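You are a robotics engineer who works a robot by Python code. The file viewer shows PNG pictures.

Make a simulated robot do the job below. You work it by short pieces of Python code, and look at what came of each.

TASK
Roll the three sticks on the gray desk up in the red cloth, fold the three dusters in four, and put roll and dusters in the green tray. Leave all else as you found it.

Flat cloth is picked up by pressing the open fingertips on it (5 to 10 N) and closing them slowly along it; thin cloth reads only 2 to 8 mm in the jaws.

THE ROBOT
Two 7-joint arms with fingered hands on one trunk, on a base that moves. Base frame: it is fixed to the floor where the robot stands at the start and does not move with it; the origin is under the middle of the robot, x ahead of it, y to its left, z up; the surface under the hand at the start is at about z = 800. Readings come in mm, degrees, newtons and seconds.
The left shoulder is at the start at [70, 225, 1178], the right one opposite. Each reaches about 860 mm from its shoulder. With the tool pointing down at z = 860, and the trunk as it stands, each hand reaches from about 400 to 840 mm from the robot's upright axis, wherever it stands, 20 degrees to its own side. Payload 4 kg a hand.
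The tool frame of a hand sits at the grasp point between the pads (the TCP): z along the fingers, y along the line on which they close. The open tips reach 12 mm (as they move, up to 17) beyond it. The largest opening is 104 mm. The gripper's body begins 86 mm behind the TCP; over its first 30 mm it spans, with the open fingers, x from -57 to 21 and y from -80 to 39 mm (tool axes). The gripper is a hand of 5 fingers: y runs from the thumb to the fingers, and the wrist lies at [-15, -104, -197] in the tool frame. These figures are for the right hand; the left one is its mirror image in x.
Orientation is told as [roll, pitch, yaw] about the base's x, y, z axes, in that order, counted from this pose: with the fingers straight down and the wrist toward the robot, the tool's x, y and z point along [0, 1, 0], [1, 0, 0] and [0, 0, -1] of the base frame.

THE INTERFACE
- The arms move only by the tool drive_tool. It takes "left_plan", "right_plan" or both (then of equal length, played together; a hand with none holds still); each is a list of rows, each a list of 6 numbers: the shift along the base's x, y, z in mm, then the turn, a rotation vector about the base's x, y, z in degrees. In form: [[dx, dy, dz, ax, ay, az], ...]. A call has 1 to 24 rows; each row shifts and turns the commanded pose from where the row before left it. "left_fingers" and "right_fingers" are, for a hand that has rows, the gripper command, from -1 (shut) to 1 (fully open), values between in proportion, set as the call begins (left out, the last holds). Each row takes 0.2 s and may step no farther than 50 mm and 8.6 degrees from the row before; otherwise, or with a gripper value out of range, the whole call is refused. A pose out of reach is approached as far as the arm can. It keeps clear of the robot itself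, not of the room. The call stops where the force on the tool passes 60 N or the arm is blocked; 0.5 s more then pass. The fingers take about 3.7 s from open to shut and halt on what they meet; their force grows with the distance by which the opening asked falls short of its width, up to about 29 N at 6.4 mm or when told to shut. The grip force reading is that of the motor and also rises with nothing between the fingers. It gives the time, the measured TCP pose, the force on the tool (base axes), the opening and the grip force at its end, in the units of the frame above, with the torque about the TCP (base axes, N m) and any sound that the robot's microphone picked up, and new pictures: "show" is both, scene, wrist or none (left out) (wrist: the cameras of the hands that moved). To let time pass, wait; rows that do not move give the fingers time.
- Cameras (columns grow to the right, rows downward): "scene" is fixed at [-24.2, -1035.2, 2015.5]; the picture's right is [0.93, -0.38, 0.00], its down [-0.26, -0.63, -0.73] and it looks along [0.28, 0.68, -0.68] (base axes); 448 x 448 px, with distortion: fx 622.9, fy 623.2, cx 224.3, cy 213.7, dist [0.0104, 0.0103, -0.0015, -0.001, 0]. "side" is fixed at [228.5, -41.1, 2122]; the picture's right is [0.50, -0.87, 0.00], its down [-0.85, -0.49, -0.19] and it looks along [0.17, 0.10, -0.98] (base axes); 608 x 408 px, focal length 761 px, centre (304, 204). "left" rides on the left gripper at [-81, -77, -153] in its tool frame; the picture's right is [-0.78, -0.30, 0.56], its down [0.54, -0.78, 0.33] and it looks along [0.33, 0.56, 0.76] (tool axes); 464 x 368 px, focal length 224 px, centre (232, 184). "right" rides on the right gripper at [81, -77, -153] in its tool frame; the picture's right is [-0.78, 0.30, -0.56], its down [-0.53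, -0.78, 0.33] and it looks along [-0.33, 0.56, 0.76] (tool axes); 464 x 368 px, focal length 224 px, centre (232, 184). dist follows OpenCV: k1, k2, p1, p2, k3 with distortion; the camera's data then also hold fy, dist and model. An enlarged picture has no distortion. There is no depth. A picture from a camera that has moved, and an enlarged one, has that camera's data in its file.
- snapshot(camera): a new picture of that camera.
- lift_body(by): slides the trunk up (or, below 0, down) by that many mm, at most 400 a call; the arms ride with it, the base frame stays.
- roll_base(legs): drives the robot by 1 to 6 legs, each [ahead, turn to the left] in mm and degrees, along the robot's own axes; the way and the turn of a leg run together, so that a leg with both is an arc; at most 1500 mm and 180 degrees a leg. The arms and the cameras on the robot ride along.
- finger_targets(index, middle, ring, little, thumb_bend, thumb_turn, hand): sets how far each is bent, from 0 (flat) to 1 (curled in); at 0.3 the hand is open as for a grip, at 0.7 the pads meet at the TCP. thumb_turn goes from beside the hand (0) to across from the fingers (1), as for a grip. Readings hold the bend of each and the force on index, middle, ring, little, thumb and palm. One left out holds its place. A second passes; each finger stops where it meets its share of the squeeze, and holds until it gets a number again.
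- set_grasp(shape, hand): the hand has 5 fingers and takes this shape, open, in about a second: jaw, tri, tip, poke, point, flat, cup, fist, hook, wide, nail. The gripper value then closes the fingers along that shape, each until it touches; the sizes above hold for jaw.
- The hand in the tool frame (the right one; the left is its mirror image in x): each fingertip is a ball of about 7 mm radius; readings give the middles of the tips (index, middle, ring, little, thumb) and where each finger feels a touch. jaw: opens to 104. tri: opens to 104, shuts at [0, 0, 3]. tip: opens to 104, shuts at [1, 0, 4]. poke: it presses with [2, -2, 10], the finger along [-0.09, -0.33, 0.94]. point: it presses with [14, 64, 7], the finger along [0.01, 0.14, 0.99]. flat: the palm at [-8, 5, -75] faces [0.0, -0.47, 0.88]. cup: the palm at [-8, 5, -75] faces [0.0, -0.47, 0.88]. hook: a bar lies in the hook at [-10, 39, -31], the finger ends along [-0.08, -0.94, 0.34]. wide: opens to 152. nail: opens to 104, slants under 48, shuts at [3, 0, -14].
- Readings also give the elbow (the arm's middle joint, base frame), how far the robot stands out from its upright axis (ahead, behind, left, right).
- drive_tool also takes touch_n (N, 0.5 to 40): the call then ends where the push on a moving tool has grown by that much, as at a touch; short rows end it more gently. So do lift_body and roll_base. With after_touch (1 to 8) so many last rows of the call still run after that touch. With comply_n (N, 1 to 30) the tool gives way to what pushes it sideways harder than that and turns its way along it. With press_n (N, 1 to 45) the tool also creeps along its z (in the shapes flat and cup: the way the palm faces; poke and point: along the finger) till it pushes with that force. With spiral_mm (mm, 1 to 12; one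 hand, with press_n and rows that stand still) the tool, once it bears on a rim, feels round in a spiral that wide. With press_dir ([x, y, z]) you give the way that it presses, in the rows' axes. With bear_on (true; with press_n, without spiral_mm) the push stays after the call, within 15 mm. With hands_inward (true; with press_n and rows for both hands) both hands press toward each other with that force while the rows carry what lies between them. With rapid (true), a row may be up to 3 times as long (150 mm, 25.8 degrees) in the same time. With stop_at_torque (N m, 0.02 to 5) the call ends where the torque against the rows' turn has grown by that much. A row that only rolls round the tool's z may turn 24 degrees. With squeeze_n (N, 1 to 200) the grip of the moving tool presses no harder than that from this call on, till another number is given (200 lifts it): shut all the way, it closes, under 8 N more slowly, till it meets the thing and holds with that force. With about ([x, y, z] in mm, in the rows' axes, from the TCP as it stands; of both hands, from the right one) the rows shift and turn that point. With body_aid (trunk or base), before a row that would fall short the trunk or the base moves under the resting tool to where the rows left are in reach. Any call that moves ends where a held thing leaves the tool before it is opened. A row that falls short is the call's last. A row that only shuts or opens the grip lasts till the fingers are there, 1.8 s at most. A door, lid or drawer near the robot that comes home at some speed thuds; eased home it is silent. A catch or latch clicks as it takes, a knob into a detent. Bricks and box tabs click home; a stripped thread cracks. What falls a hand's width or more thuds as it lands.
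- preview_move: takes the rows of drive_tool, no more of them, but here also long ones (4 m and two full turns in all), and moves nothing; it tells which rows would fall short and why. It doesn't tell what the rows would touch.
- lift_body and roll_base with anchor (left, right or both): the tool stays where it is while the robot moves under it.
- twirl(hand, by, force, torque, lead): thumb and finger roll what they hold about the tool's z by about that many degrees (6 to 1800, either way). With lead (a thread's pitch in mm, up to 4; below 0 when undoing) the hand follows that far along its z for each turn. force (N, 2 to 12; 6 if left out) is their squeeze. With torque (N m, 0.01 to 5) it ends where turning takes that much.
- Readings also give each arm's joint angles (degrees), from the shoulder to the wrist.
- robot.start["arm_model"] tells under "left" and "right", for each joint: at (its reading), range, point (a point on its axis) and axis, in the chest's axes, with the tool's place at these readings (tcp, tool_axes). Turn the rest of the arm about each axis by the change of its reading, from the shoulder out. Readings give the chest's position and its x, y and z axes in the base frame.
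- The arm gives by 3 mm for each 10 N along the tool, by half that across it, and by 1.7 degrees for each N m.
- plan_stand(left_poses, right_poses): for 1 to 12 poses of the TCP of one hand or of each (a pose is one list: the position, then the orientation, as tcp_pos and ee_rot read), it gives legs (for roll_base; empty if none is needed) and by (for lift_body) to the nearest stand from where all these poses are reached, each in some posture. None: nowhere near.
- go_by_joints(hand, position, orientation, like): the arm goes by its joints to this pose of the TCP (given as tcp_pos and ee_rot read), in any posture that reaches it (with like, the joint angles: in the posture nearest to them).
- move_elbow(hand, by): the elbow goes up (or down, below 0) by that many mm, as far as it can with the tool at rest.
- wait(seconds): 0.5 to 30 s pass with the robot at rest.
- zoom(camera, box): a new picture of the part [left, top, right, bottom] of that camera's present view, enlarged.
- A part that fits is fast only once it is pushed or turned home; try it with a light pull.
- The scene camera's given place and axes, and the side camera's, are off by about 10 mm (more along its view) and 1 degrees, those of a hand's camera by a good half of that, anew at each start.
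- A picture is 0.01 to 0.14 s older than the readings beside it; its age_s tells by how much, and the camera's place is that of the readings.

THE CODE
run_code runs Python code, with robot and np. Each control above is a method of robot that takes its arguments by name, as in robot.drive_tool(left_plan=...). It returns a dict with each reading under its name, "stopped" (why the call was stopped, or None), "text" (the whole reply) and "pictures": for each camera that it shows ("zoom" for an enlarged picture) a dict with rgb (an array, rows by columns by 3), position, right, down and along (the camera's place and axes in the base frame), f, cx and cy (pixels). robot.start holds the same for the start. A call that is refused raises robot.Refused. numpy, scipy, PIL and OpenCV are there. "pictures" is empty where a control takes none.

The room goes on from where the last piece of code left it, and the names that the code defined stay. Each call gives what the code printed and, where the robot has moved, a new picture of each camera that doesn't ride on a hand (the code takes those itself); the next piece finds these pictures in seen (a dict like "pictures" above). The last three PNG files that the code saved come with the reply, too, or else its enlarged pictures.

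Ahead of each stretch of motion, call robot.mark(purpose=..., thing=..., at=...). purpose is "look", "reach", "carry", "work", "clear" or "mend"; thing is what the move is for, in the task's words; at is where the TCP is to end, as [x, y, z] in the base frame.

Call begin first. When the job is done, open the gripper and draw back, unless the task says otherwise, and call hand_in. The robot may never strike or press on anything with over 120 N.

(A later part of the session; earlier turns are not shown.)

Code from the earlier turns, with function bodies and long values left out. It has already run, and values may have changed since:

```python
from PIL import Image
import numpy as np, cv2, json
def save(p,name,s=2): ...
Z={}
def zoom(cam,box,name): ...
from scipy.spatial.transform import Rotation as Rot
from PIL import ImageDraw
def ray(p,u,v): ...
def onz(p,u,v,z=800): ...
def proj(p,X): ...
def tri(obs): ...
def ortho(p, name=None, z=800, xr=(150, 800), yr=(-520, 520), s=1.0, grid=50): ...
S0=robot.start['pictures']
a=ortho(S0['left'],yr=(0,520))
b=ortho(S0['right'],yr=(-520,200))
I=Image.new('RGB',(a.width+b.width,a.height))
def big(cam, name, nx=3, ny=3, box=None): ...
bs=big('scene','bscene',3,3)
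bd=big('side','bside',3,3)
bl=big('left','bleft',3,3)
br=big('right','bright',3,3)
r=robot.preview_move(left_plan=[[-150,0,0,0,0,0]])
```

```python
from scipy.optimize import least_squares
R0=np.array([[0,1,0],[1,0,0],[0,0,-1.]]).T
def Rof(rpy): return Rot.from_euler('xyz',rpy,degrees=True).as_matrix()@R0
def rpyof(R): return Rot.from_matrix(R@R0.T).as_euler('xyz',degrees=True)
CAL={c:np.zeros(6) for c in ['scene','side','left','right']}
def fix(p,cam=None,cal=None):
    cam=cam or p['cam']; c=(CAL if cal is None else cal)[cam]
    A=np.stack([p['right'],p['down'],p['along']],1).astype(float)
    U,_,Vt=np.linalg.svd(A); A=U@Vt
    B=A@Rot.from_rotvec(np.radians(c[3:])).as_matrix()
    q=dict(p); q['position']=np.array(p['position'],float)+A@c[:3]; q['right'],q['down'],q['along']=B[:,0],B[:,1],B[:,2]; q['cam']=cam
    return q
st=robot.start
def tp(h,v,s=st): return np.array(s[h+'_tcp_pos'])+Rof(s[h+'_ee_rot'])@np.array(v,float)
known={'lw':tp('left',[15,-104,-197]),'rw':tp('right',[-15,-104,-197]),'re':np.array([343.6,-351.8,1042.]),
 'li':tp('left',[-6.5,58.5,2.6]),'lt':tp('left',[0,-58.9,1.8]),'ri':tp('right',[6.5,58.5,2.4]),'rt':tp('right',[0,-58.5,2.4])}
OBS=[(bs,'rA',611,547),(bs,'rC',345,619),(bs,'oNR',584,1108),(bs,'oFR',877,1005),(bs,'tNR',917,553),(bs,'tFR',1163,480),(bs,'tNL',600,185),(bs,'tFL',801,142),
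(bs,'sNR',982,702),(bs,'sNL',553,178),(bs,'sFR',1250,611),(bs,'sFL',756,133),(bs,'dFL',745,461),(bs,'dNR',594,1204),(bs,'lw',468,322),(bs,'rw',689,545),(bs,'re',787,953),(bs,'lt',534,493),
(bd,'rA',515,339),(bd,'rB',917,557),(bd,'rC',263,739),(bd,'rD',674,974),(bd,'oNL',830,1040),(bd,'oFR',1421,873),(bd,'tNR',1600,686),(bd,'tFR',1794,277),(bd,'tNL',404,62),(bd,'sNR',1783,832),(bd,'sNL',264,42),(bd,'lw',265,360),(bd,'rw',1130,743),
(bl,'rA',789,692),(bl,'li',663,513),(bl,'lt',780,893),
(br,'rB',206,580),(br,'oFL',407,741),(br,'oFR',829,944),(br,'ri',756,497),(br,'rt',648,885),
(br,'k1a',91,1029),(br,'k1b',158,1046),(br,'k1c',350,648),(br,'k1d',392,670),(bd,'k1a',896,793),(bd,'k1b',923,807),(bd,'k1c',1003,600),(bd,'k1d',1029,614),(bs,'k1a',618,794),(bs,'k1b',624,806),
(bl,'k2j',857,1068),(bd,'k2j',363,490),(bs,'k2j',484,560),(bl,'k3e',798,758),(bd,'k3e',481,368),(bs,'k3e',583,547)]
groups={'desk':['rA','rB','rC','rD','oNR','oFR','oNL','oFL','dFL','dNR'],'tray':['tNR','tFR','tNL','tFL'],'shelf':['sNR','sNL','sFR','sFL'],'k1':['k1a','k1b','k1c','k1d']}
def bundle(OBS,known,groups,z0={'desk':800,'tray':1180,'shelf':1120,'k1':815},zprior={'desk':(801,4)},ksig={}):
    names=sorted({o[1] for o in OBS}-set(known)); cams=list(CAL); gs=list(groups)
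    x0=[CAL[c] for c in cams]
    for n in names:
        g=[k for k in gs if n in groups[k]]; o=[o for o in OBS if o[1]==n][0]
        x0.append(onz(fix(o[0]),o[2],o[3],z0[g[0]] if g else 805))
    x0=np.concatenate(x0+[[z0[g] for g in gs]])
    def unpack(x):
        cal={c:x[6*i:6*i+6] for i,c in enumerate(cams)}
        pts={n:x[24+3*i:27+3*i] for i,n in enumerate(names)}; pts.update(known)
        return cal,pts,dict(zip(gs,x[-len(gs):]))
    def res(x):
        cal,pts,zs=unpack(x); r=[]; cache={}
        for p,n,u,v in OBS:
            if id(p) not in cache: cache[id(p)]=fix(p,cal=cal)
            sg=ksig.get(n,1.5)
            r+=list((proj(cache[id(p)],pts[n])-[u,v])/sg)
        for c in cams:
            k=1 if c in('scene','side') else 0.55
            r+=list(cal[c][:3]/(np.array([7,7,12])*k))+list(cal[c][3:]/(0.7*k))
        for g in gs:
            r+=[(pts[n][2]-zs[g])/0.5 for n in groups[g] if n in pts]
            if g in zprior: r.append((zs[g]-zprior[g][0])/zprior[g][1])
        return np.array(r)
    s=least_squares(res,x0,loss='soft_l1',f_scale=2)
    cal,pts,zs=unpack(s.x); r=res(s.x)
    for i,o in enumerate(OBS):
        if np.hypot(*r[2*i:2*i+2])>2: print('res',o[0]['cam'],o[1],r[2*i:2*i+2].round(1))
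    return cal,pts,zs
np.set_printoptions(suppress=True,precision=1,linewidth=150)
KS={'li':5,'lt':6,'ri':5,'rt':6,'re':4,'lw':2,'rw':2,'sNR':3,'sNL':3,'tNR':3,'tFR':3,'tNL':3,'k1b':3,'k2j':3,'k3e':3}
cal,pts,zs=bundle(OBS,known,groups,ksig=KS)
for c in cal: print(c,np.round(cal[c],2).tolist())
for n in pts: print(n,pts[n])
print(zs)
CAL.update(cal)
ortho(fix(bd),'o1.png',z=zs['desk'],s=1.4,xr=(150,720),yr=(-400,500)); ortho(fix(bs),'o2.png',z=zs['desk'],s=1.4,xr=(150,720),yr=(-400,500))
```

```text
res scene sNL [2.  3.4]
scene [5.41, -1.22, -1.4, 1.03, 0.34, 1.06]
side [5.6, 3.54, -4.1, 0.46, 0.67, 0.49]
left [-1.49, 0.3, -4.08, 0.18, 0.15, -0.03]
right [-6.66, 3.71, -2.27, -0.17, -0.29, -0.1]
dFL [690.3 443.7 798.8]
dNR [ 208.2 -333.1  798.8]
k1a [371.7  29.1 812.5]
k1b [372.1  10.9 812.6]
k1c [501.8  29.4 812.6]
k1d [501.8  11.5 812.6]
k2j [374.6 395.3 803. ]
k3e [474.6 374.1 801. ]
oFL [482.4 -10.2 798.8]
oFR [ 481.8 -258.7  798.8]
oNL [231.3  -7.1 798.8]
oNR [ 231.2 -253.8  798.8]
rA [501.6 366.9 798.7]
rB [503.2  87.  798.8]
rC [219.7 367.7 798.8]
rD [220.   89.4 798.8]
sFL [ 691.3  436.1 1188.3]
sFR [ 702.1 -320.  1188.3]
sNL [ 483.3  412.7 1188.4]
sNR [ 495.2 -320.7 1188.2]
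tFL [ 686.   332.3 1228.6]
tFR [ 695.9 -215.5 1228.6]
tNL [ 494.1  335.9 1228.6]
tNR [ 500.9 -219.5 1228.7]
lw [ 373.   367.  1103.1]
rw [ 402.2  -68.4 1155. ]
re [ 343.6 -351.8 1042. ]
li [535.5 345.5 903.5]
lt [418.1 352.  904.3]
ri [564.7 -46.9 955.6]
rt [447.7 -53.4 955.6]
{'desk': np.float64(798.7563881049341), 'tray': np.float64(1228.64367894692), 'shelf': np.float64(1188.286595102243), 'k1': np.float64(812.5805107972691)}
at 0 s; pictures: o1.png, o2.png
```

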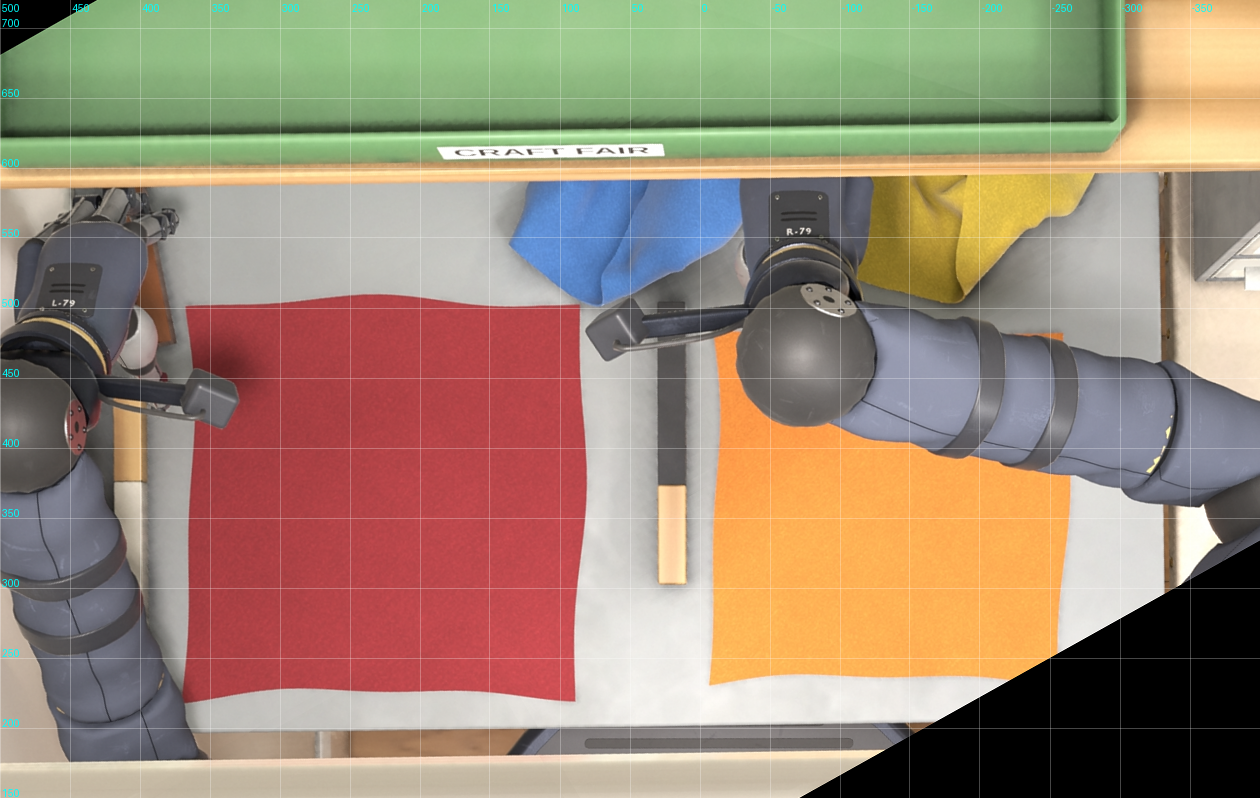

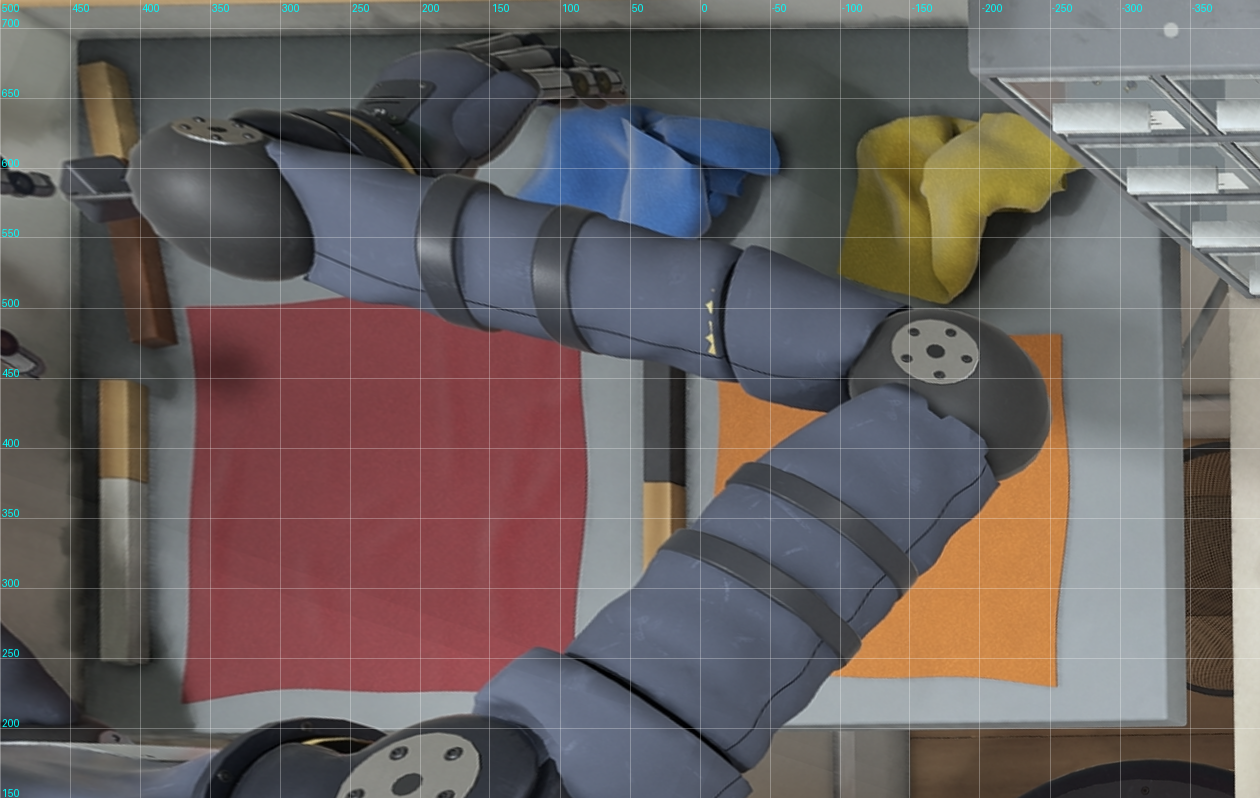

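```python
fs,fd,fl,fr=fix(bs),fix(bd),fix(bl),fix(br)
def plane(p,a,b):
    o,d1=ray(p,*a); _,d2=ray(p,*b); n=np.cross(d1,d2); n/=np.linalg.norm(n); return n,n@o
n1,c1=plane(fs,(756,5),(751,425)); n2,c2=plane(fl,(0,152),(461,419))
for z in (850,1000,1100):
    print('corner',z,np.linalg.solve(np.array([n1,n2,[0,0,1]]),[c1,c2,z]))
def ony(p,u,v,y):
    o,d=ray(p,u,v); return o+d*(y-o[1])/d[1]
def onx(p,u,v,x):
    o,d=ray(p,u,v); return o+d*(x-o[0])/d[0]
print('head top',ony(fs,90,180,0),'head front',ony(fs,305,345,0))
print('chest lower right front',ony(fs,232,888,-150),ony(fs,132,910,-150))
print('baseboard floor',onz(fs,300,1060,0),onz(fs,480,1025,0),onz(fs,10,1195,0))
print('bracket',onx(fs,1215,703,703),ony(fs,1100,682,-300))
print('cab',tri([(fs,995,1128),(fd,1600,893)]),tri([(fs,1040,878),(fd,1783,855)]), tri([(fs,995,1128),(fr,922,918)]))
print('stick2',onz(fs,357,577,812),onz(fs,362,594,800),onz(fs,543,526,812),onz(fs,549,543,800))
print('stick3',onz(fs,575,532,812),onz(fs,583,547,800),onz(fs,732,465,812),onz(fs,741,484,800))
print('stick3 L',onz(fl,755,784,812),onz(fl,786,766,812),onz(fl,798,758,800),onz(fl,629,563,812),onz(fl,655,544,812))
print('stick2 L',onz(fl,798,1086,812),onz(fl,844,1076,812),onz(fl,857,1068,800))
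AM=robot.start['arm_model']
def fk(h,q,chest):
    m=AM[h]; R=np.eye(3); t=np.zeros(3); P=[]; A=[]
    for i in range(7):
        a=np.array(m['axis'][i]); a=a/np.linalg.norm(a); p=np.array(m['point'][i])
        P.append(R@p+t+chest); A.append(R@a)
        Ri=Rot.from_rotvec(a*np.radians(q[i]-m['at'][i])).as_matrix()
        t=R@(p-Ri@p)+t; R=R@Ri
    return R@np.array(m['tcp'])+t+chest, R@np.array(m['tool_axes']).T, np.array(P), np.array(A)
def ik(h,q,chest,pos,R,it=60):
    q=np.array(q,float); rg=np.array(AM[h]['range'])
    for k in range(it):
        p,Rc,P,A=fk(h,q,chest)
        e=np.r_[(pos-p)/300,Rot.from_matrix(R@Rc.T).as_rotvec()]
        if np.linalg.norm(e)<1e-4: break
        J=np.r_[np.cross(A,p-P).T/300,A.T]
        w=np.ones(7)
        for _ in range(3):
            Jw=J*w; dq=w*(Jw.T@np.linalg.solve(Jw@Jw.T+1e-4*np.eye(6),e)); dq=np.degrees(dq); dq*=min(1,10/np.abs(dq).max())
            bad=((q+dq<rg[:,0])|(q+dq>rg[:,1]))&(w>0)
            if not bad.any(): break
            w[bad]=0
        q=np.clip(q+dq,rg[:,0],rg[:,1])
    return q,np.linalg.norm(e)*300
print(fk('left',st['left_joint angles'],np.array(st['chest position']))[0])
```

```text
corner 850 [701.4 454.  850. ]
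corner 1000 [ 700.5  455.1 1000. ]
corner 1100 [ 699.9  455.9 1100. ]
head top [  53.9    0.  1493.5] head front [ 161.1    0.  1352.3]
chest lower right front [  24.9 -150.  1041.3] [ -41.4 -150.  1050.2]
baseboard floor [ 85.  474.8   0. ] [316.3 433.5   0. ] [-290.   424.6    0. ]
bracket [ 703.  -309.  1092.5] [ 604.7 -300.  1142.7]
cab (array([ 532.7, -367. ,  746.4]), [1.2, 1.2]) (array([ 528. , -366.8, 1046.1]), [1.9, 1.9]) (array([ 528. , -373.4,  759.2]), [1.9, 1.9])
stick2 [245.5 409.5 812. ] [245.3 396.3 800. ] [444.6 410.7 812. ] [445.1 396.1 800. ]
stick3 [471.3 388.  812. ] [474.9 375.8 800. ] [666.8 426.7 812. ] [668.3 406.6 800. ]
stick3 L [470.1 391.1 812. ] [470.6 375.6 812. ] [474.7 374.4 800. ] [600.5 416.5 812. ] [600.7 398.5 812. ]
stick2 L [375.7 413.9 812. ] [374.4 396.4 812. ] [374.2 396.8 800. ]
[476.9 351.9 906.6]
at 0 s; pictures: none, as the robot has not moved
```

```python
za=zoom('scene',[110,150,200,210],'za'); za['cam']='scene'
zb=zoom('scene',[160,105,235,180],'zb'); zb['cam']='scene'
zc=zoom('left',[200,220,300,300],'zc'); zc['cam']='left'
for n in ['za','zb','zc']:
    im=Image.open(n+'.png'); im.resize((im.width*2,im.height*2),Image.LANCZOS).save(n+'.png')
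```

```text
za (448, 448, 3) 3102.9 568.7 391.7
zb (448, 448, 3) 3723.4 384.0 649.0
zc (368, 464, 3) 1032.2 149.2 -165.6
at 0 s; pictures: za.png, zb.png, zc.png
```

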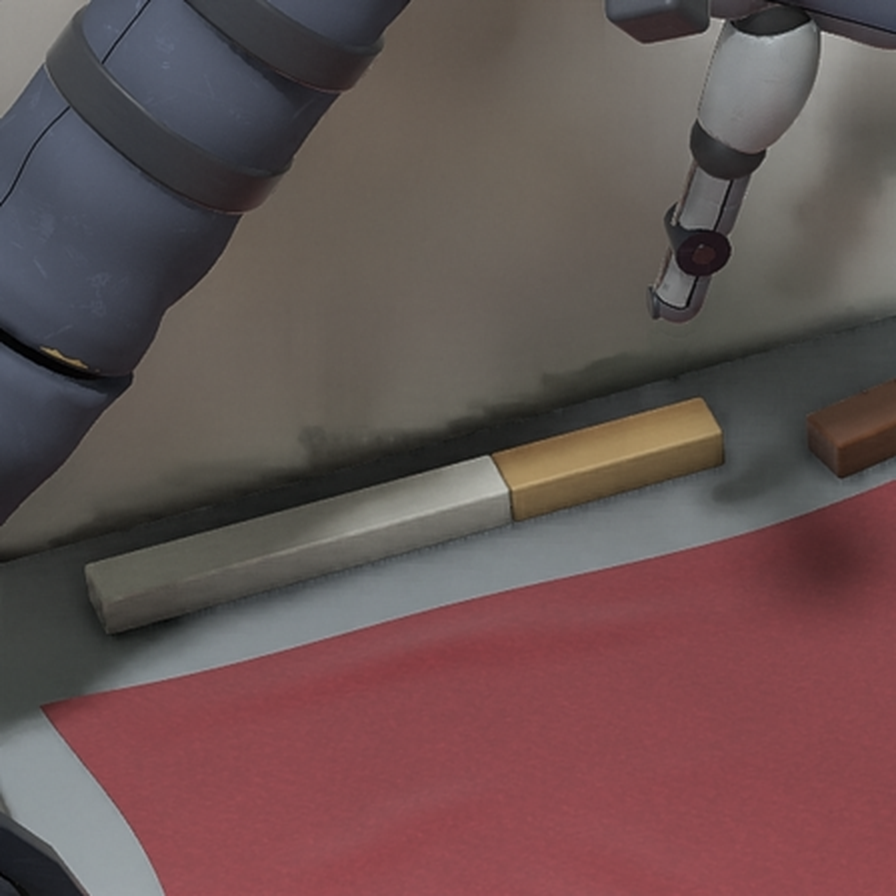

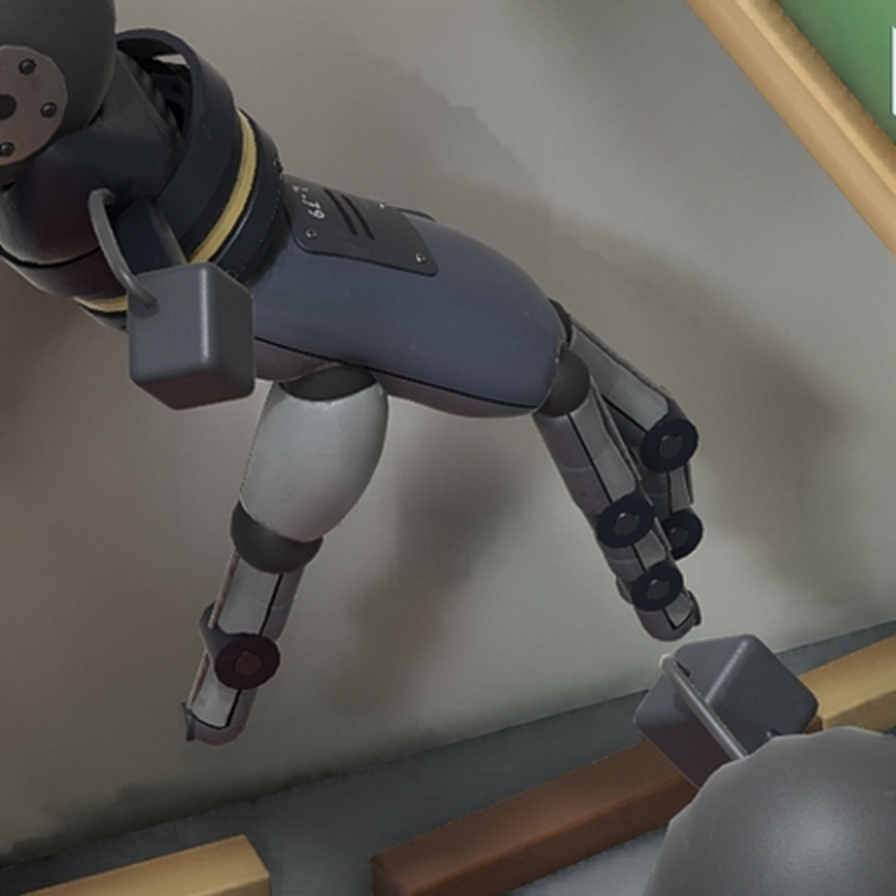

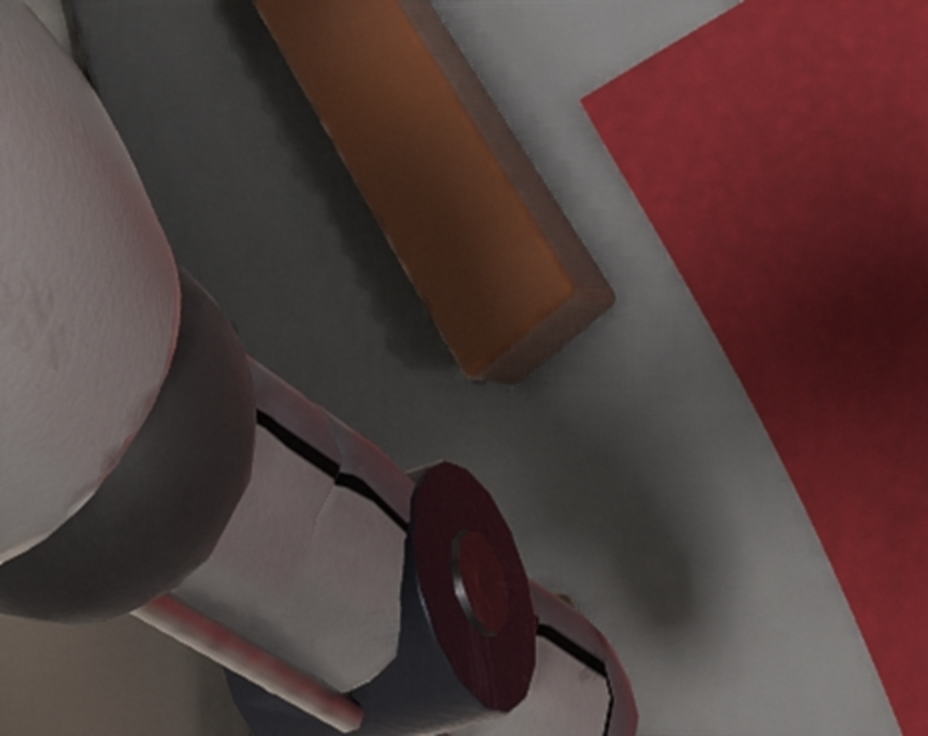

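```python
fa,fb=fix(za),fix(zb)
b=onz(fa,514/2,521/2,798); t=ony(fa,510/2,488/2,b[1]); t2=onz(fa,491/2,455/2,t[2]); print(b,t,t2)
print(onz(fa,108/2,636/2,798),onz(fa,724/2,463/2,798),onz(fa,838/2,478/2,798))
TL=np.array(st['left_tcp_pos']);RL=Rof(st['left_ee_rot'])
for n,(u,v),y in [('iMCP',(562,382),345),('iPIP',(625,520),337),('iDIP',(657,587),337),('itip',(670,612),345),('mPIP',(668,443),354),('mDIP',(676,532),354),('tIP',(247,660),342),('tMP',(277,530),352),('tCMC',(330,390),352),('ttip',(216,716),352),('cam',(192,335),262)]:
    X=ony(fb,u/2,v/2,y); print(n,RL.T@(X-TL))
def swivels(h,chest,pos,R,n=72):
    # all postures for a pose, by the elbow's swivel
    rng=np.random.default_rng(0); rg=np.array(AM[h]['range']); out=[]
    for k in range(n):
        q,e=ik(h,rg[:,0]+(rg[:,1]-rg[:,0])*rng.uniform(0.1,0.9,7),chest,np.array(pos,float),R,it=60)
        if e<0.5: out.append((q,fk(h,q,chest)[2][3]))
    return out
def sim(h,q,chest,poses,n=8,verbose=True):
    q=np.array(q,float); chest=np.array(chest,float)
    for pos,rpy in poses:
        p0,Rs,_,_=fk(h,q,chest); R=Rof(rpy); rv=Rot.from_matrix(R@Rs.T).as_rotvec(); worst=0; ey=[]
        for i in range(1,n+1):
            q,e=ik(h,q,chest,p0+(np.array(pos)-p0)*i/n,Rot.from_rotvec(rv*i/n).as_matrix()@Rs); worst=max(worst,e); ey.append(fk(h,q,chest)[2][3][1])
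        if verbose: print(h,pos,rpy,'q',q.round(0),'elbow',fk(h,q,chest)[2][3].round(0),'err',round(worst,1),'maxy',round(max(ey)))
    return q
for dz in (0,120,220):
    print('trunk',dz); ch=np.array([0,0,1177.4+dz])
    sim('left',st['left_joint angles'],ch,[([477,352,906+dz],[0,0,0]),([345,380,815],[0,0,90]),([300,228,815],[0,0,0]),([571,390,815],[0,0,100]),([240,330,810],[0,0,0]),([490,330,810],[0,0,0])])
    sim('right',st['right_joint angles'],ch,[([506,-53,958+dz],[0,0,0]),([402,20,815],[0,0,90]),([300,228,815],[0,0,0]),([240,120,810],[0,0,0]),([490,120,810],[0,0,0])])
```

```text
[375.3 396.  798. ] [375.1 396.  811.2] [375.  413.6 811.2]
[245.4 394.2 798. ] [444.4 396.3 798. ] [474.2 375.  798. ]
iMCP [ -7.   33.3 -73.1]
iPIP [-15.   45.5 -33.9]
iDIP [-15.   53.5 -11.2]
itip [-7.  60.   3.9]
mPIP [  2.   64.1 -40.4]
mDIP [  2.   65.7 -12.9]
tIP [-10.  -52.  -17.7]
tMP [  0.  -38.9 -46. ]
tCMC [  0.  -23.3 -82.5]
ttip [  0.  -57.7   4.6]
cam [ -90.   -85.1 -172.8]
trunk 0
left [477, 352, 906] [0, 0, 0] q [  12.   24.   15.  123.   28. -100.    1.] elbow [149. 362. 888.] err 0.0 maxy 362
left [345, 380, 815] [0, 0, 90] q [  -3.   -0.   11.  129.  -39. -112.   60.] elbow [ 71. 228. 847.] err 0.0 maxy 348
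left [300, 228, 815] [0, 0, 0] q [-23. -20.  17. 141.   5. -81. -26.] elbow [-37. 116. 884.] err 41.8 maxy 275
left [571, 390, 815] [0, 0, 100] q [ 42. -14.  33.  74. -67. -92.  68.] elbow [299. 156. 949.] err 0.0 maxy 156
left [240, 330, 810] [0, 0, 0] q [-56.  23.  29. 143.  38. -54.   2.] elbow [-170.  365.  998.] err 23.3 maxy 365
left [490, 330, 810] [0, 0, 0] q [  2.  34.  -0. 115.  28. -77.  14.] elbow [100. 408. 904.] err 0.0 maxy 413
right [506, -53, 958] [0, 0, 0] q [  62.   26.  -63.  117. -145.  103. -110.] elbow [ 344. -351. 1042.] err 0.0 maxy -351
right [402, 20, 815] [0, 0, 90] q [ 105.   13. -141.  109. -100.    4. -171.] elbow [ 387. -288. 1245.] err 6.6 maxy -288
right [300, 228, 815] [0, 0, 0] q [  55.  -15.  -99.   98. -157.  104.  -72.] elbow [ 325. -119.  997.] err 37.4 maxy -119
right [240, 120, 810] [0, 0, 0] q [  64.  -15. -114.  115. -146.  113.  -49.] elbow [ 348. -121. 1032.] err 0.0 maxy -121
right [490, 120, 810] [0, 0, 0] q [  76.   -2. -106.   88. -142.   81.  -78.] elbow [ 388. -194. 1092.] err 0.0 maxy -137
trunk 120
left [477, 352, 1026] [0, 0, 0] q [  12.   24.   15.  123.   28. -100.    1.] elbow [ 149.  362. 1008.] err 0.0 maxy 362
left [345, 380, 815] [0, 0, 90] q [ -9.  -9.  17. 112. -41. -88.  68.] elbow [ 38. 176. 972.] err 0.0 maxy 343
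left [300, 228, 815] [0, 0, 0] q [-36.  22.  -9. 129.  -3. -54.  26.] elbow [ -95.  348. 1039.] err 0.0 maxy 348
left [571, 390, 815] [0, 0, 100] q [ 34.  -2.  17.  57. -48. -88.  88.] elbow [ 272.  218. 1036.] err 0.0 maxy 311
left [240, 330, 810] [0, 0, 0] q [-54.  27.  11. 127.  17. -37.  14.] elbow [-155.  381. 1112.] err 0.0 maxy 381
left [490, 330, 810] [0, 0, 0] q [ -2.  30.  -6.  99.  23. -56.  12.] elbow [  78.  389. 1011.] err 0.0 maxy 398
right [506, -53, 1078] [0, 0, 0] q [  62.   26.  -63.  117. -145.  103. -110.] elbow [ 344. -351. 1162.] err 0.0 maxy -351
right [402, 20, 815] [0, 0, 90] q [  87.    9. -144.   93. -110.   -1. -169.] elbow [ 396. -265. 1264.] err 0.0 maxy -265
right [300, 228, 815] [0, 0, 0] q [  49.  -17. -111.   82. -161.   90.  -67.] elbow [ 301. -112. 1090.] err 33.0 maxy -112
right [240, 120, 810] [0, 0, 0] q [  49.  -11. -122.   99. -164.  102.  -54.] elbow [ 304. -146. 1078.] err 0.0 maxy -118
right [490, 120, 810] [0, 0, 0] q [  63.   -6. -111.   72. -152.   70.  -77.] elbow [ 356. -174. 1140.] err 0.0 maxy -155
trunk 220
left [477, 352, 1126] [0, 0, 0] q [  12.   24.   15.  123.   28. -100.    1.] elbow [ 149.  362. 1108.] err 0.0 maxy 362
left [345, 380, 815] [0, 0, 90] q [ -7. -13.  22.  94. -45. -70.  76.] elbow [  48.  160. 1074.] err 0.0 maxy 339
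left [300, 228, 815] [0, 0, 0] q [-32.  20. -13. 109.  -8. -39.  29.] elbow [ -81.  332. 1123.] err 0.0 maxy 332
left [571, 390, 815] [0, 0, 100] q [ 44.   2.  22.  19. -56. -68. 107.] elbow [ 312.  243. 1173.] err 0.0 maxy 293
left [240, 330, 810] [0, 0, 0] q [-45.  27.   0. 107.  10. -24.  18.] elbow [-124.  376. 1176.] err 0.0 maxy 376
left [490, 330, 810] [0, 0, 0] q [  1.  28. -14.  80.  21. -39.  12.] elbow [  92.  376. 1104.] err 0.0 maxy 387
right [506, -53, 1178] [0, 0, 0] q [  62.   26.  -63.  117. -145.  103. -110.] elbow [ 344. -351. 1262.] err 0.0 maxy -351
right [402, 20, 815] [0, 0, 90] q [  72.    4. -146.   73. -134.   -7. -149.] elbow [ 378. -239. 1279.] err 0.0 maxy -239
right [300, 228, 815] [0, 0, 0] q [  43.  -23. -123.   61. -160.   75.  -62.] elbow [ 266.  -81. 1174.] err 28.2 maxy -81
right [240, 120, 810] [0, 0, 0] q [  45.  -16. -135.   80. -163.   86.  -46.] elbow [ 280. -120. 1165.] err 0.0 maxy -89
right [490, 120, 810] [0, 0, 0] q [  55.  -15. -127.   48. -150.   53.  -70.] elbow [ 321. -122. 1209.] err 0.0 maxy -122
at 0 s; pictures: none, as the robot has not moved
```

```python
ch=np.array([0,0,1177.4+140])
def showsw(h,pos,rpy,ch=ch,n=60):
    o=swivels(h,ch,pos,Rof(rpy),n); o.sort(key=lambda a:(a[0][5]>0,a[1][2]))
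    last=None
    for q,e in o:
        if last is None or np.abs(q-last).max()>14: print('  ',q.round(0),e.round(0)); last=q
print('stick1'); showsw('right',[402,20,880],[0,0,90])
print('place'); showsw('right',[330,215,815],[0,0,0])
print('corner'); showsw('right',[240,110,810],[0,0,0])
```

```text
stick1
   [  7.  -9. -17.  99.  29. -96. -66.] [ 129. -169.  997.]
   [ 25.  19. -50.  99.  55. -71. -40.] [ 218. -319. 1037.]
   [  84.   20. -128.   99.   84.  -15.  -11.] [ 382. -324. 1271.]
   [  94.   11. -143.   99.   87.   -1.   -3.] [ 397. -274. 1323.]
   [  94.   10. -144.   99.   56.   -0.   29.] [ 397. -270. 1326.]
   [  94.   10. -144.   99.   34.   -0.   50.] [ 397. -270. 1326.]
   [  94.   10. -144.   99.    6.   -0.   78.] [ 397. -270. 1326.]
   [  94.   10. -144.   99.  -30.   -0.  115.] [ 397. -269. 1326.]
   [  94.   10. -144.   99.  -50.   -0.  135.] [ 397. -269. 1326.]
   [   8.   -7.  -18.   99. -149.   95.  115.] [ 132. -178.  996.]
   [  15.    8.  -35.   99. -135.   83.  130.] [ 173. -262. 1005.]
   [  29.   21.  -55.   99. -123.   68.  142.] [ 229. -330. 1048.]
   [  41.   27.  -71.   99. -115.   57.  149.] [ 272. -359. 1092.]
   [  94.   10. -144.   99. -104.    0. -171.] [ 397. -270. 1325.]
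   [  94.   10. -144.   99.  164.    0.  -79.] [ 397. -269. 1326.]
   [  94.   10. -144.   99.  138.    0.  -53.] [ 397. -269. 1326.]
place
code7:39: RuntimeWarning: divide by zero encountered in scalar divide
  Jw=J*w; dq=w*(Jw.T@np.linalg.solve(Jw@Jw.T+1e-4*np.eye(6),e)); dq=np.degrees(dq); dq*=min(1,10/np.abs(dq).max())
   [  7. -21. -68.  70. -36. -80.  72.] [ 116.  -91. 1019.]
   [  43.  -20. -109.   70.   12.  -87.  107.] [ 275.  -96. 1092.]
   [   8.  -20.  -69.   70.  146.   80. -107.] [ 121.  -92. 1019.]
   [ 22. -17. -84.  70. 163.  86. -95.] [ 187. -108. 1032.]
   [  47.  -21. -112.   70. -163.   86.  -69.] [ 284.  -91. 1105.]
corner
   [  7.   2. -85.  98. -30. -93.  83.] [ 112. -214.  990.]
   [-14.  -4. -65.  98. -47. -79.  65.] [  -0. -184.  997.]
   [-29. -14. -51.  98. -59. -63.  53.] [ -74. -133. 1034.]
   [  36.   -3. -113.   98.    0. -101.  113.] [ 255. -189. 1046.]
   [-37. -21. -43.  98. -65. -54.  47.] [-102.  -96. 1067.]
   [  45.   -8. -122.   98.   11. -100.  124.] [ 293. -162. 1082.]
   [  57.  -17. -133.   98.   26.  -95.  139.] [ 323. -117. 1135.]
   [ 11.   2. -89.  98. 154.  95. -94.] [ 132. -215.  993.]
   [ -11.   -3.  -68.   98.  135.   81. -113.] [  15. -191.  993.]
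   [ 19.   1. -97.  98. 162.  98. -85.] [ 177. -213. 1005.]
   [ -38.  -21.  -43.   98.  115.   53. -134.] [-104.  -93. 1069.]
   [  51.  -12. -127.   98. -162.   98.  -49.] [ 310. -142. 1106.]
at 0 s; pictures: none, as the robot has not moved
```

```python
from scipy.interpolate import PchipInterpolator
HS=[([6,59,3],8),([-11,59,4],8),([-28,60,0],8),([-43,57,-19],8),([0,-59,2],8),([-11,64,-40],10),([-43,50,-50],10),([7,33,-73],14),([-40,30,-80],16),([-12,28,-88],16),([0,-39,-46],13),([0,-23,-82],22),([-15,-20,-115],35),([-15,-65,-150],42),([-15,-104,-197],44),([90,-85,-171],26)]
BOX={'desk':([200,-333,770],[705,445,798]),'shelf':([484,-322,1168],[712,440,1190]),'tray_f':([493,-220,1188],[503,336,1229]),'lwall':([-900,448,0],[900,600,2500]),'bwall':([701,-900,0],[900,600,2500]),'cab':([515,-900,745],[712,-365,1048]),'table':([-100,-1200,700],[712,-365,750]),'brk':([600,-315,1085],[712,-295,1170])}
def dbox(p,b): 
    lo,hi=map(np.array,b); d=np.maximum(lo-p,p-hi); return np.linalg.norm(np.maximum(d,0))+min(d.max(),0)
def spheres(h,q,chest):
    p,R,P,A=fk(h,q,chest); m=np.array([1,1,1]) if h=='right' else np.array([-1,1,1])
    S=[(p+R@(np.array(c)*m),r,'hand%d'%i) for i,(c,r) in enumerate(HS)]
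    S+=[(P[3]+(P[5]-P[3])*t,56-12*t,'fore%.1f'%t) for t in (0,.25,.5,.75)]+[(P[1]+(P[3]-P[1])*t,60,'upper') for t in (.33,.66)]
    return S
def clear(h,q,chest,skip=()):
    return min((dbox(c,b)-r,n,k) for c,r,n in spheres(h,q,chest) for k,b in BOX.items() if k not in skip)
def jointsweep(h,q0,q1,chest):
    for t in np.linspace(0,1,11):
        q=np.array(q0)*(1-t)+np.array(q1)*t; c=clear(h,q,chest); print(round(t,1),fk(h,q,chest)[0].round(0),round(c[0]),c[1:])
qr=sim('right',st['right_joint angles'],ch,[([506,-53,958+140],[0,0,0]),([506,-53,958],[0,0,0])],verbose=False)
qt,e=ik('right',[-15,25,-5,110,15,-55,15],ch,np.array([360,-190,930.]),Rof([0,0,0])); print(qr,qt,e,fk('right',qt,ch)[2][3])
jointsweep('right',qr,qt,ch)
qr2=sim('right',qr,ch,[([370,-170,930],[0,0,0])]); jointsweep('right',qr2,qt,ch)
```

```text
[  49.6   27.6  -73.3  109.7 -160.2   86.7 -106.9] [-17.9  17.  -13.2 138.1  -1.4 -81.5  21.6] 3.3031739290541955e-05 [  -9.3 -317.1 1010. ]
0.0 [506. -53. 958.] 32 ('hand13', 'shelf')
0.1 [440.  50. 973.] 49 ('hand15', 'shelf')
0.2 [ 390.  121. 1044.] 43 ('hand15', 'shelf')
0.3 [ 377.  141. 1143.] 23 ('hand15', 'shelf')
0.4 [ 405.  108. 1229.] 4 ('hand15', 'shelf')
0.5 [ 457.   37. 1268.] 17 ('hand0', 'tray_f')
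0.6 [ 507.  -49. 1247.] 5 ('hand5', 'tray_f')
0.7 [ 529. -125. 1176.] -9 ('hand6', 'tray_f')
0.8 [ 510. -175. 1080.] -2 ('hand6', 'shelf')
0.9 [ 450. -194.  991.] 74 ('hand8', 'shelf')
1.0 [ 360. -190.  930.] 120 ('hand1', 'desk')
right [370, -170, 930] [0, 0, 0] q [  91.   40. -139.  136. -164.   74.  -58.] elbow [ 330. -429. 1308.] err 8.4 maxy -378
0.0 [ 372. -168.  933.] 122 ('hand1', 'desk')
0.1 [274. -60. 926.] 85 ('hand2', 'desk')
0.2 [193.  40. 986.] 119 ('hand2', 'desk')
0.3 [ 162.  111. 1092.] 129 ('fore0.0', 'shelf')
0.4 [ 193.  141. 1205.] 127 ('hand15', 'shelf')
0.5 [ 276.  123. 1284.] 129 ('hand15', 'shelf')
0.6 [ 379.   67. 1297.] 101 ('hand4', 'tray_f')
0.7 [ 461.   -9. 1241.] 20 ('hand4', 'shelf')
0.8 [ 489.  -87. 1137.] -19 ('hand1', 'shelf')
0.9 [ 451. -150. 1021.] 50 ('hand8', 'shelf')
1.0 [ 360. -190.  930.] 120 ('hand1', 'desk')
at 0 s; pictures: none, as the robot has not moved
```

```python
ST=dict(robot.start)
def upd(r):
    for k,v in r.items():
        if k not in('pictures',): ST[k]=v
    return r
def rep(hs=('left','right'),tips=False):
    print('t',ST['time'],'stopped',ST['stopped'],'chest',ST['chest position'])
    for h in hs:
        c=clear(h,ST[h+'_joint angles'],np.array(ST['chest position']),skip=('desk',))
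        print(h,ST[h+'_tcp_pos'],ST[h+'_ee_rot'],'F',ST[h+'_force'],'gap',ST[h+'_finger_gap'],'grip',ST[h+'_grasp_force'],'ff',ST[h+'_finger forces'],'\n   q',ST[h+'_joint angles'],'elbow',ST[h+'_elbow'],'clear',round(c[0]),c[1:])
        if tips: print('   tips',ST[h+'_fingertips'],'bend',ST[h+'_bend'])
robot.mark(purpose='reach',thing='the sticks (trunk up to reach the desk)',at=[506,-53,958])
r=upd(robot.lift_body(by=140,anchor='both')); print(r['text']); rep()
ch=np.array(ST['chest position'])
qt,e=ik('right',[25,19,-50,99,55,-71,-40],ch,np.array([425,20,880.]),Rof([0,0,90])); print(qt,e,fk('right',qt,ch)[2][3])
jointsweep('right',ST['right_joint angles'],qt,ch)
```

```text
time: 2.6
left_tcp_pos: [477.0, 351.9, 905.2]
left_ee_rot: [0.0, 0.0, 0.0]
left_force: [0.5, -0.3, -1.3]
left_wrist_torque: [0.1, 0.1, 0.2]
left_finger_gap: 103.6
left_grasp_force: 0.0
left_shape: jaw
left_bend: [0.3, 0.3, 0.3, 0.3, 0.3, 0.97]
left_finger forces: [0.1, 0.1, 0.0, 0.1, 0.0, 0.0]
left_fingertips: [[-6.5, 58.1, 2.6], [10.7, 58.8, 3.6], [28.3, 60.2, 0.2], [43.5, 56.4, -19.1], [-0.1, -58.9, 1.6]]
left_joint angles: [-1.6, 17.5, 13.4, 110.7, 22.7, -75.4, -6.0]
left_elbow: [81.0, 328.0, 1003.0]
right_tcp_pos: [506.2, -53.3, 957.3]
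right_ee_rot: [0.0, 0.0, 0.0]
right_force: [-0.3, -0.5, -0.3]
right_wrist_torque: [0.25, 0.04, -0.05]
right_finger_gap: 103.6
right_grasp_force: 0.0
right_shape: jaw
right_bend: [0.3, 0.3, 0.3, 0.3, 0.3, 0.97]
right_finger forces: [0.1, 0.0, 0.1, 0.0, 0.0, 0.1]
right_fingertips: [[6.7, 58.2, 2.1], [-10.3, 59.4, 4.2], [-27.5, 58.8, 0.0], [-42.3, 56.8, -19.3], [0.3, -58.2, 2.6]]
right_joint angles: [49.6, 27.7, -73.3, 109.8, -160.1, 86.7, -106.9]
right_elbow: [303.0, -361.0, 1126.0]
trunk travel left (down, up): [-813.0, 127.0]
robot x, y, heading: [-0.5, 0.5, -0.1]
stands out: [580.0, 270.0, 410.0, 430.0]
chest position: [0.0, 0.1, 1316.7]
chest axes: [[1.0, 0.0, 0.0], [0.0, 1.0, -0.0001], [0.0, 0.0001, 1.0]]
t 2.6 stopped None chest [0.0, 0.1, 1316.7]
left [477.0, 351.9, 905.2] [0.0, 0.0, 0.0] F [0.5, -0.3, -1.3] gap 103.6 grip 0.0 ff [0.1, 0.1, 0.0, 0.1, 0.0, 0.0] 
   q [-1.6, 17.5, 13.4, 110.7, 22.7, -75.4, -6.0] elbow [81.0, 328.0, 1003.0] clear 37 ('hand14', 'lwall')
right [506.2, -53.3, 957.3] [0.0, 0.0, 0.0] F [-0.3, -0.5, -0.3] gap 103.6 grip 0.0 ff [0.1, 0.0, 0.1, 0.0, 0.0, 0.1] 
   q [49.6, 27.7, -73.3, 109.8, -160.1, 86.7, -106.9] elbow [303.0, -361.0, 1126.0] clear 32 ('hand13', 'shelf')
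[ 27.9  17.8 -49.5  94.8  57.  -71.7 -42.6] 0.001643505087981774 [ 230.7 -311.1 1041.1]
0.0 [506. -53. 957.] 32 ('hand13', 'shelf')
0.1 [445.  35. 955.] 35 ('hand14', 'shelf')
0.2 [ 400.  108. 1006.] 14 ('hand15', 'shelf')
0.3 [ 395.  150. 1088.] -16 ('hand15', 'tray_f')
0.4 [ 439.  153. 1163.] -30 ('hand15', 'shelf')
0.5 [ 514.  123. 1195.] -15 ('hand10', 'shelf')
0.6 [ 588.   78. 1166.] -4 ('hand10', 'shelf')
0.7 [ 626.   36. 1085.] 25 ('hand13', 'shelf')
0.8 [606.  14. 985.] 41 ('hand14', 'shelf')
0.9 [531.  12. 907.] 48 ('hand14', 'shelf')
1.0 [425.  20. 880.] 57 ('hand14', 'shelf')
at 3 s; pictures: scene, side
```

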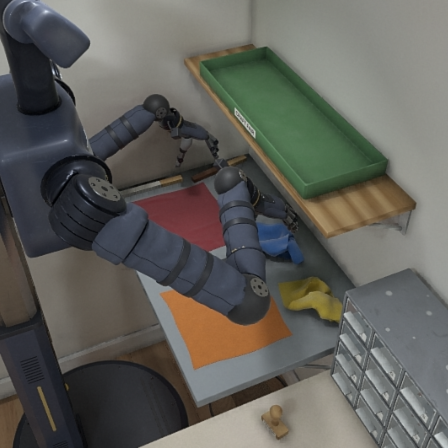

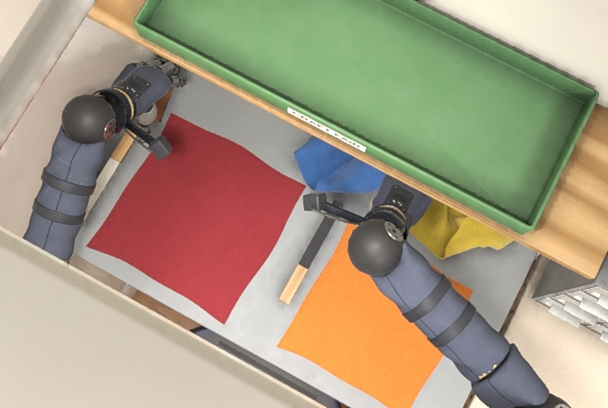

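```python
import warnings; warnings.filterwarnings('ignore')
def sweepscore(h,q0,q1,chest):
    p0=fk(h,q0,chest)[0]; p1=fk(h,q1,chest)[0]; c=1e9; dev=0; zmin=1e9; xmin=1e9
    for t in np.linspace(0,1,13):
        q=np.array(q0)*(1-t)+np.array(q1)*t; c=min(c,clear(h,q,chest,skip=('table','lwall','bwall','brk'))[0]); p=fk(h,q,chest)[0]
        s=np.clip((p-p0)@(p1-p0)/max((p1-p0)@(p1-p0),1),0,1); dev=max(dev,np.linalg.norm(p-p0-s*(p1-p0))); zmin=min(zmin,p[2])
    return round(c),round(dev),round(zmin)
q0=ST['right_joint angles']
for pos,rpy in [([380,-30,920],[0,0,60]),([360,0,920],[0,-20,70]),([330,0,930],[0,-25,80]),([350,-60,930],[0,-20,50])]:
    qa=sim('right',q0,ch,[(pos,rpy)],n=12)
    for tp_,like in [([400,20,890],[28,18,-50,95,57,-72,-43]),([400,20,890],[45,26,-75,97,65,-52,-30]),([400,20,890],[65,27,-100,97,75,-32,-20]),([340,0,900],[50,26,-85,105,65,-45,-30])]:
        qt,e=ik('right',like,ch,np.array(tp_,float),Rof([0,0,90])); print('    ',tp_,qt.round(0),sweepscore('right',qa,qt,ch))
```

```text
right [380, -30, 920] [0, 0, 60] q [  53.   42.  -89.  121. -142.   50. -152.] elbow [ 277. -429. 1159.] err 0.0 maxy -370
     [400, 20, 890] [ 26.  19. -50. 101.  55. -73. -39.] (-14, 303, 890)
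     [400, 20, 890] [ 45.  28. -75. 101.  66. -55. -27.] (-4, 255, 890)
     [400, 20, 890] [  66.   29. -102.  101.   75.  -36.  -18.] (15, 220, 890)
     [340, 0, 900] [ 47.  36. -84. 115.  60. -50. -16.] (19, 243, 900)
right [360, 0, 920] [0, -20, 70] q [  42.   47.  -87.  120. -148.   23. -163.] elbow [ 233. -451. 1140.] err 10.0 maxy -374
     [400, 20, 890] [ 26.  19. -50. 101.  55. -73. -39.] (-14, 273, 889)
     [400, 20, 890] [ 45.  28. -75. 101.  66. -55. -27.] (21, 224, 890)
     [400, 20, 890] [  66.   29. -102.  101.   75.  -36.  -18.] (33, 182, 890)
     [340, 0, 900] [ 47.  36. -84. 115.  60. -50. -16.] (38, 204, 900)
right [330, 0, 930] [0, -25, 80] q [  55.   49. -103.  120. -141.    9. -170.] elbow [ 257. -461. 1180.] err 8.6 maxy -377
     [400, 20, 890] [ 26.  19. -50. 101.  55. -73. -39.] (-2, 265, 888)
     [400, 20, 890] [ 45.  28. -75. 101.  66. -55. -27.] (23, 213, 888)
     [400, 20, 890] [  66.   29. -102.  101.   75.  -36.  -18.] (32, 165, 890)
     [340, 0, 900] [ 47.  36. -84. 115.  60. -50. -16.] (42, 199, 900)
right [350, -60, 930] [0, -20, 50] q [  -3.   44.  -42.  131. -158.   38. -172.] elbow [  70. -446. 1071.] err 44.2 maxy -354
     [400, 20, 890] [ 26.  19. -50. 101.  55. -73. -39.] (-10, 260, 887)
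     [400, 20, 890] [ 45.  28. -75. 101.  66. -55. -27.] (23, 234, 890)
     [400, 20, 890] [  66.   29. -102.  101.   75.  -36.  -18.] (41, 230, 890)
     [340, 0, 900] [ 47.  36. -84. 115.  60. -50. -16.] (22, 241, 900)
at 3 s; pictures: none, as the robot has not moved
```

```python
import time
def sim2(h,q,chest,pos,rpy,n=10):
    q=np.array(q,float); p0,Rs,_,_=fk(h,q,chest); rv=Rot.from_matrix(Rof(rpy)@Rs.T).as_rotvec(); worst=0; c=1e9
    for i in range(1,n+1):
        q,e=ik(h,q,chest,p0+(np.array(pos)-p0)*i/n,Rot.from_rotvec(rv*i/n).as_matrix()@Rs,it=15); worst=max(worst,e)
    return q,worst
rng=np.random.default_rng(1); out=[]; t0=time.time()
targets=[]
for tp_ in ([330,10,880],[370,20,870],[300,0,880]):
    for like in ([45,26,-75,97,65,-52,-30],[65,27,-100,97,75,-32,-20]):
        for rpy in ([0,0,90],[0,-15,90]):
            qt,e=ik('right',like,ch,np.array(tp_,float),Rof(rpy)); targets.append((tp_,rpy,qt))
while time.time()-t0<40:
    pos=rng.uniform([240,-40,880],[370,60,960]).round(-1); rpy=[0,round(rng.uniform(-25,0)),round(rng.uniform(50,90))]
    qa,e=sim2('right',q0,ch,pos,rpy)
    if e>0.5 or qa[4]<-160 or qa[6]<-168: continue
    for tp_,rp,qt in [targets[i] for i in rng.choice(len(targets),4,replace=False)]:
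        s=sweepscore('right',qa,qt,ch)
        if s[1]<190: out.append((s,pos.tolist(),rpy,qa.round(0),tp_,rp,qt.round(0)))
out.sort(key=lambda a:-a[0][0])
for o in out[:12]: print(o)
```

```text
((70, 182, 880), [270.0, 40.0, 900.0], [0, -13, 89], array([  57.,   36., -108.,  122., -147.,   26., -164.]), [300, 0, 880], [0, 0, 90], array([  58.,   36., -104.,  118.,   50.,  -39.,    1.]))
((70, 177, 880), [260.0, 30.0, 920.0], [0, -14, 87], array([  55.,   40., -106.,  127., -150.,   29., -161.]), [300, 0, 880], [0, 0, 90], array([  58.,   36., -104.,  118.,   50.,  -39.,    1.]))
((70, 182, 880), [260.0, 30.0, 920.0], [0, -14, 87], array([  55.,   40., -106.,  127., -150.,   29., -161.]), [330, 10, 880], [0, 0, 90], array([  61.,   33., -104.,  113.,   57.,  -37.,   -3.]))
((70, 177, 880), [290.0, 40.0, 930.0], [0, -11, 77], array([  52.,   37.,  -99.,  127., -154.,   40., -152.]), [300, 0, 880], [0, 0, 90], array([  58.,   36., -104.,  118.,   50.,  -39.,    1.]))
((70, 181, 880), [280.0, 10.0, 920.0], [0, -17, 81], array([  47.,   46.,  -98.,  127., -151.,   26., -164.]), [330, 10, 880], [0, 0, 90], array([  61.,   33., -104.,  113.,   57.,  -37.,   -3.]))
((70, 176, 880), [310.0, 20.0, 900.0], [0, -17, 80], array([  53.,   42., -103.,  120., -153.,   21., -159.]), [300, 0, 880], [0, 0, 90], array([  58.,   36., -104.,  118.,   50.,  -39.,    1.]))
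((70, 170, 880), [260.0, 50.0, 950.0], [0, -11, 79], array([  51.,   35.,  -99.,  132., -156.,   46., -150.]), [330, 10, 880], [0, 0, 90], array([  61.,   33., -104.,  113.,   57.,  -37.,   -3.]))
((70, 184, 880), [290.0, 0.0, 960.0], [0, -8, 78], array([  55.,   44.,  -95.,  134., -144.,   44., -159.]), [300, 0, 880], [0, 0, 90], array([  58.,   36., -104.,  118.,   50.,  -39.,    1.]))
((70, 183, 880), [290.0, 10.0, 900.0], [0, -16, 84], array([  57.,   43., -108.,  122., -151.,   20., -160.]), [330, 10, 880], [0, 0, 90], array([  61.,   33., -104.,  113.,   57.,  -37.,   -3.]))
((70, 179, 880), [280.0, 10.0, 910.0], [0, -19, 88], array([  61.,   43., -113.,  123., -149.,   14., -163.]), [330, 10, 880], [0, 0, 90], array([  61.,   33., -104.,  113.,   57.,  -37.,   -3.]))
((70, 188, 880), [310.0, 40.0, 920.0], [0, -7, 77], array([  54.,   34.,  -98.,  123., -147.,   43., -156.]), [300, 0, 880], [0, 0, 90], array([  58.,   36., -104.,  118.,   50.,  -39.,    1.]))
((70, 178, 880), [280.0, 30.0, 910.0], [0, -14, 83], array([  54.,   40., -105.,  124., -153.,   28., -157.]), [300, 0, 880], [0, 0, 90], array([  58.,   36., -104.,  118.,   50.,  -39.,    1.]))
at 3 s; pictures: none, as the robot has not moved
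```

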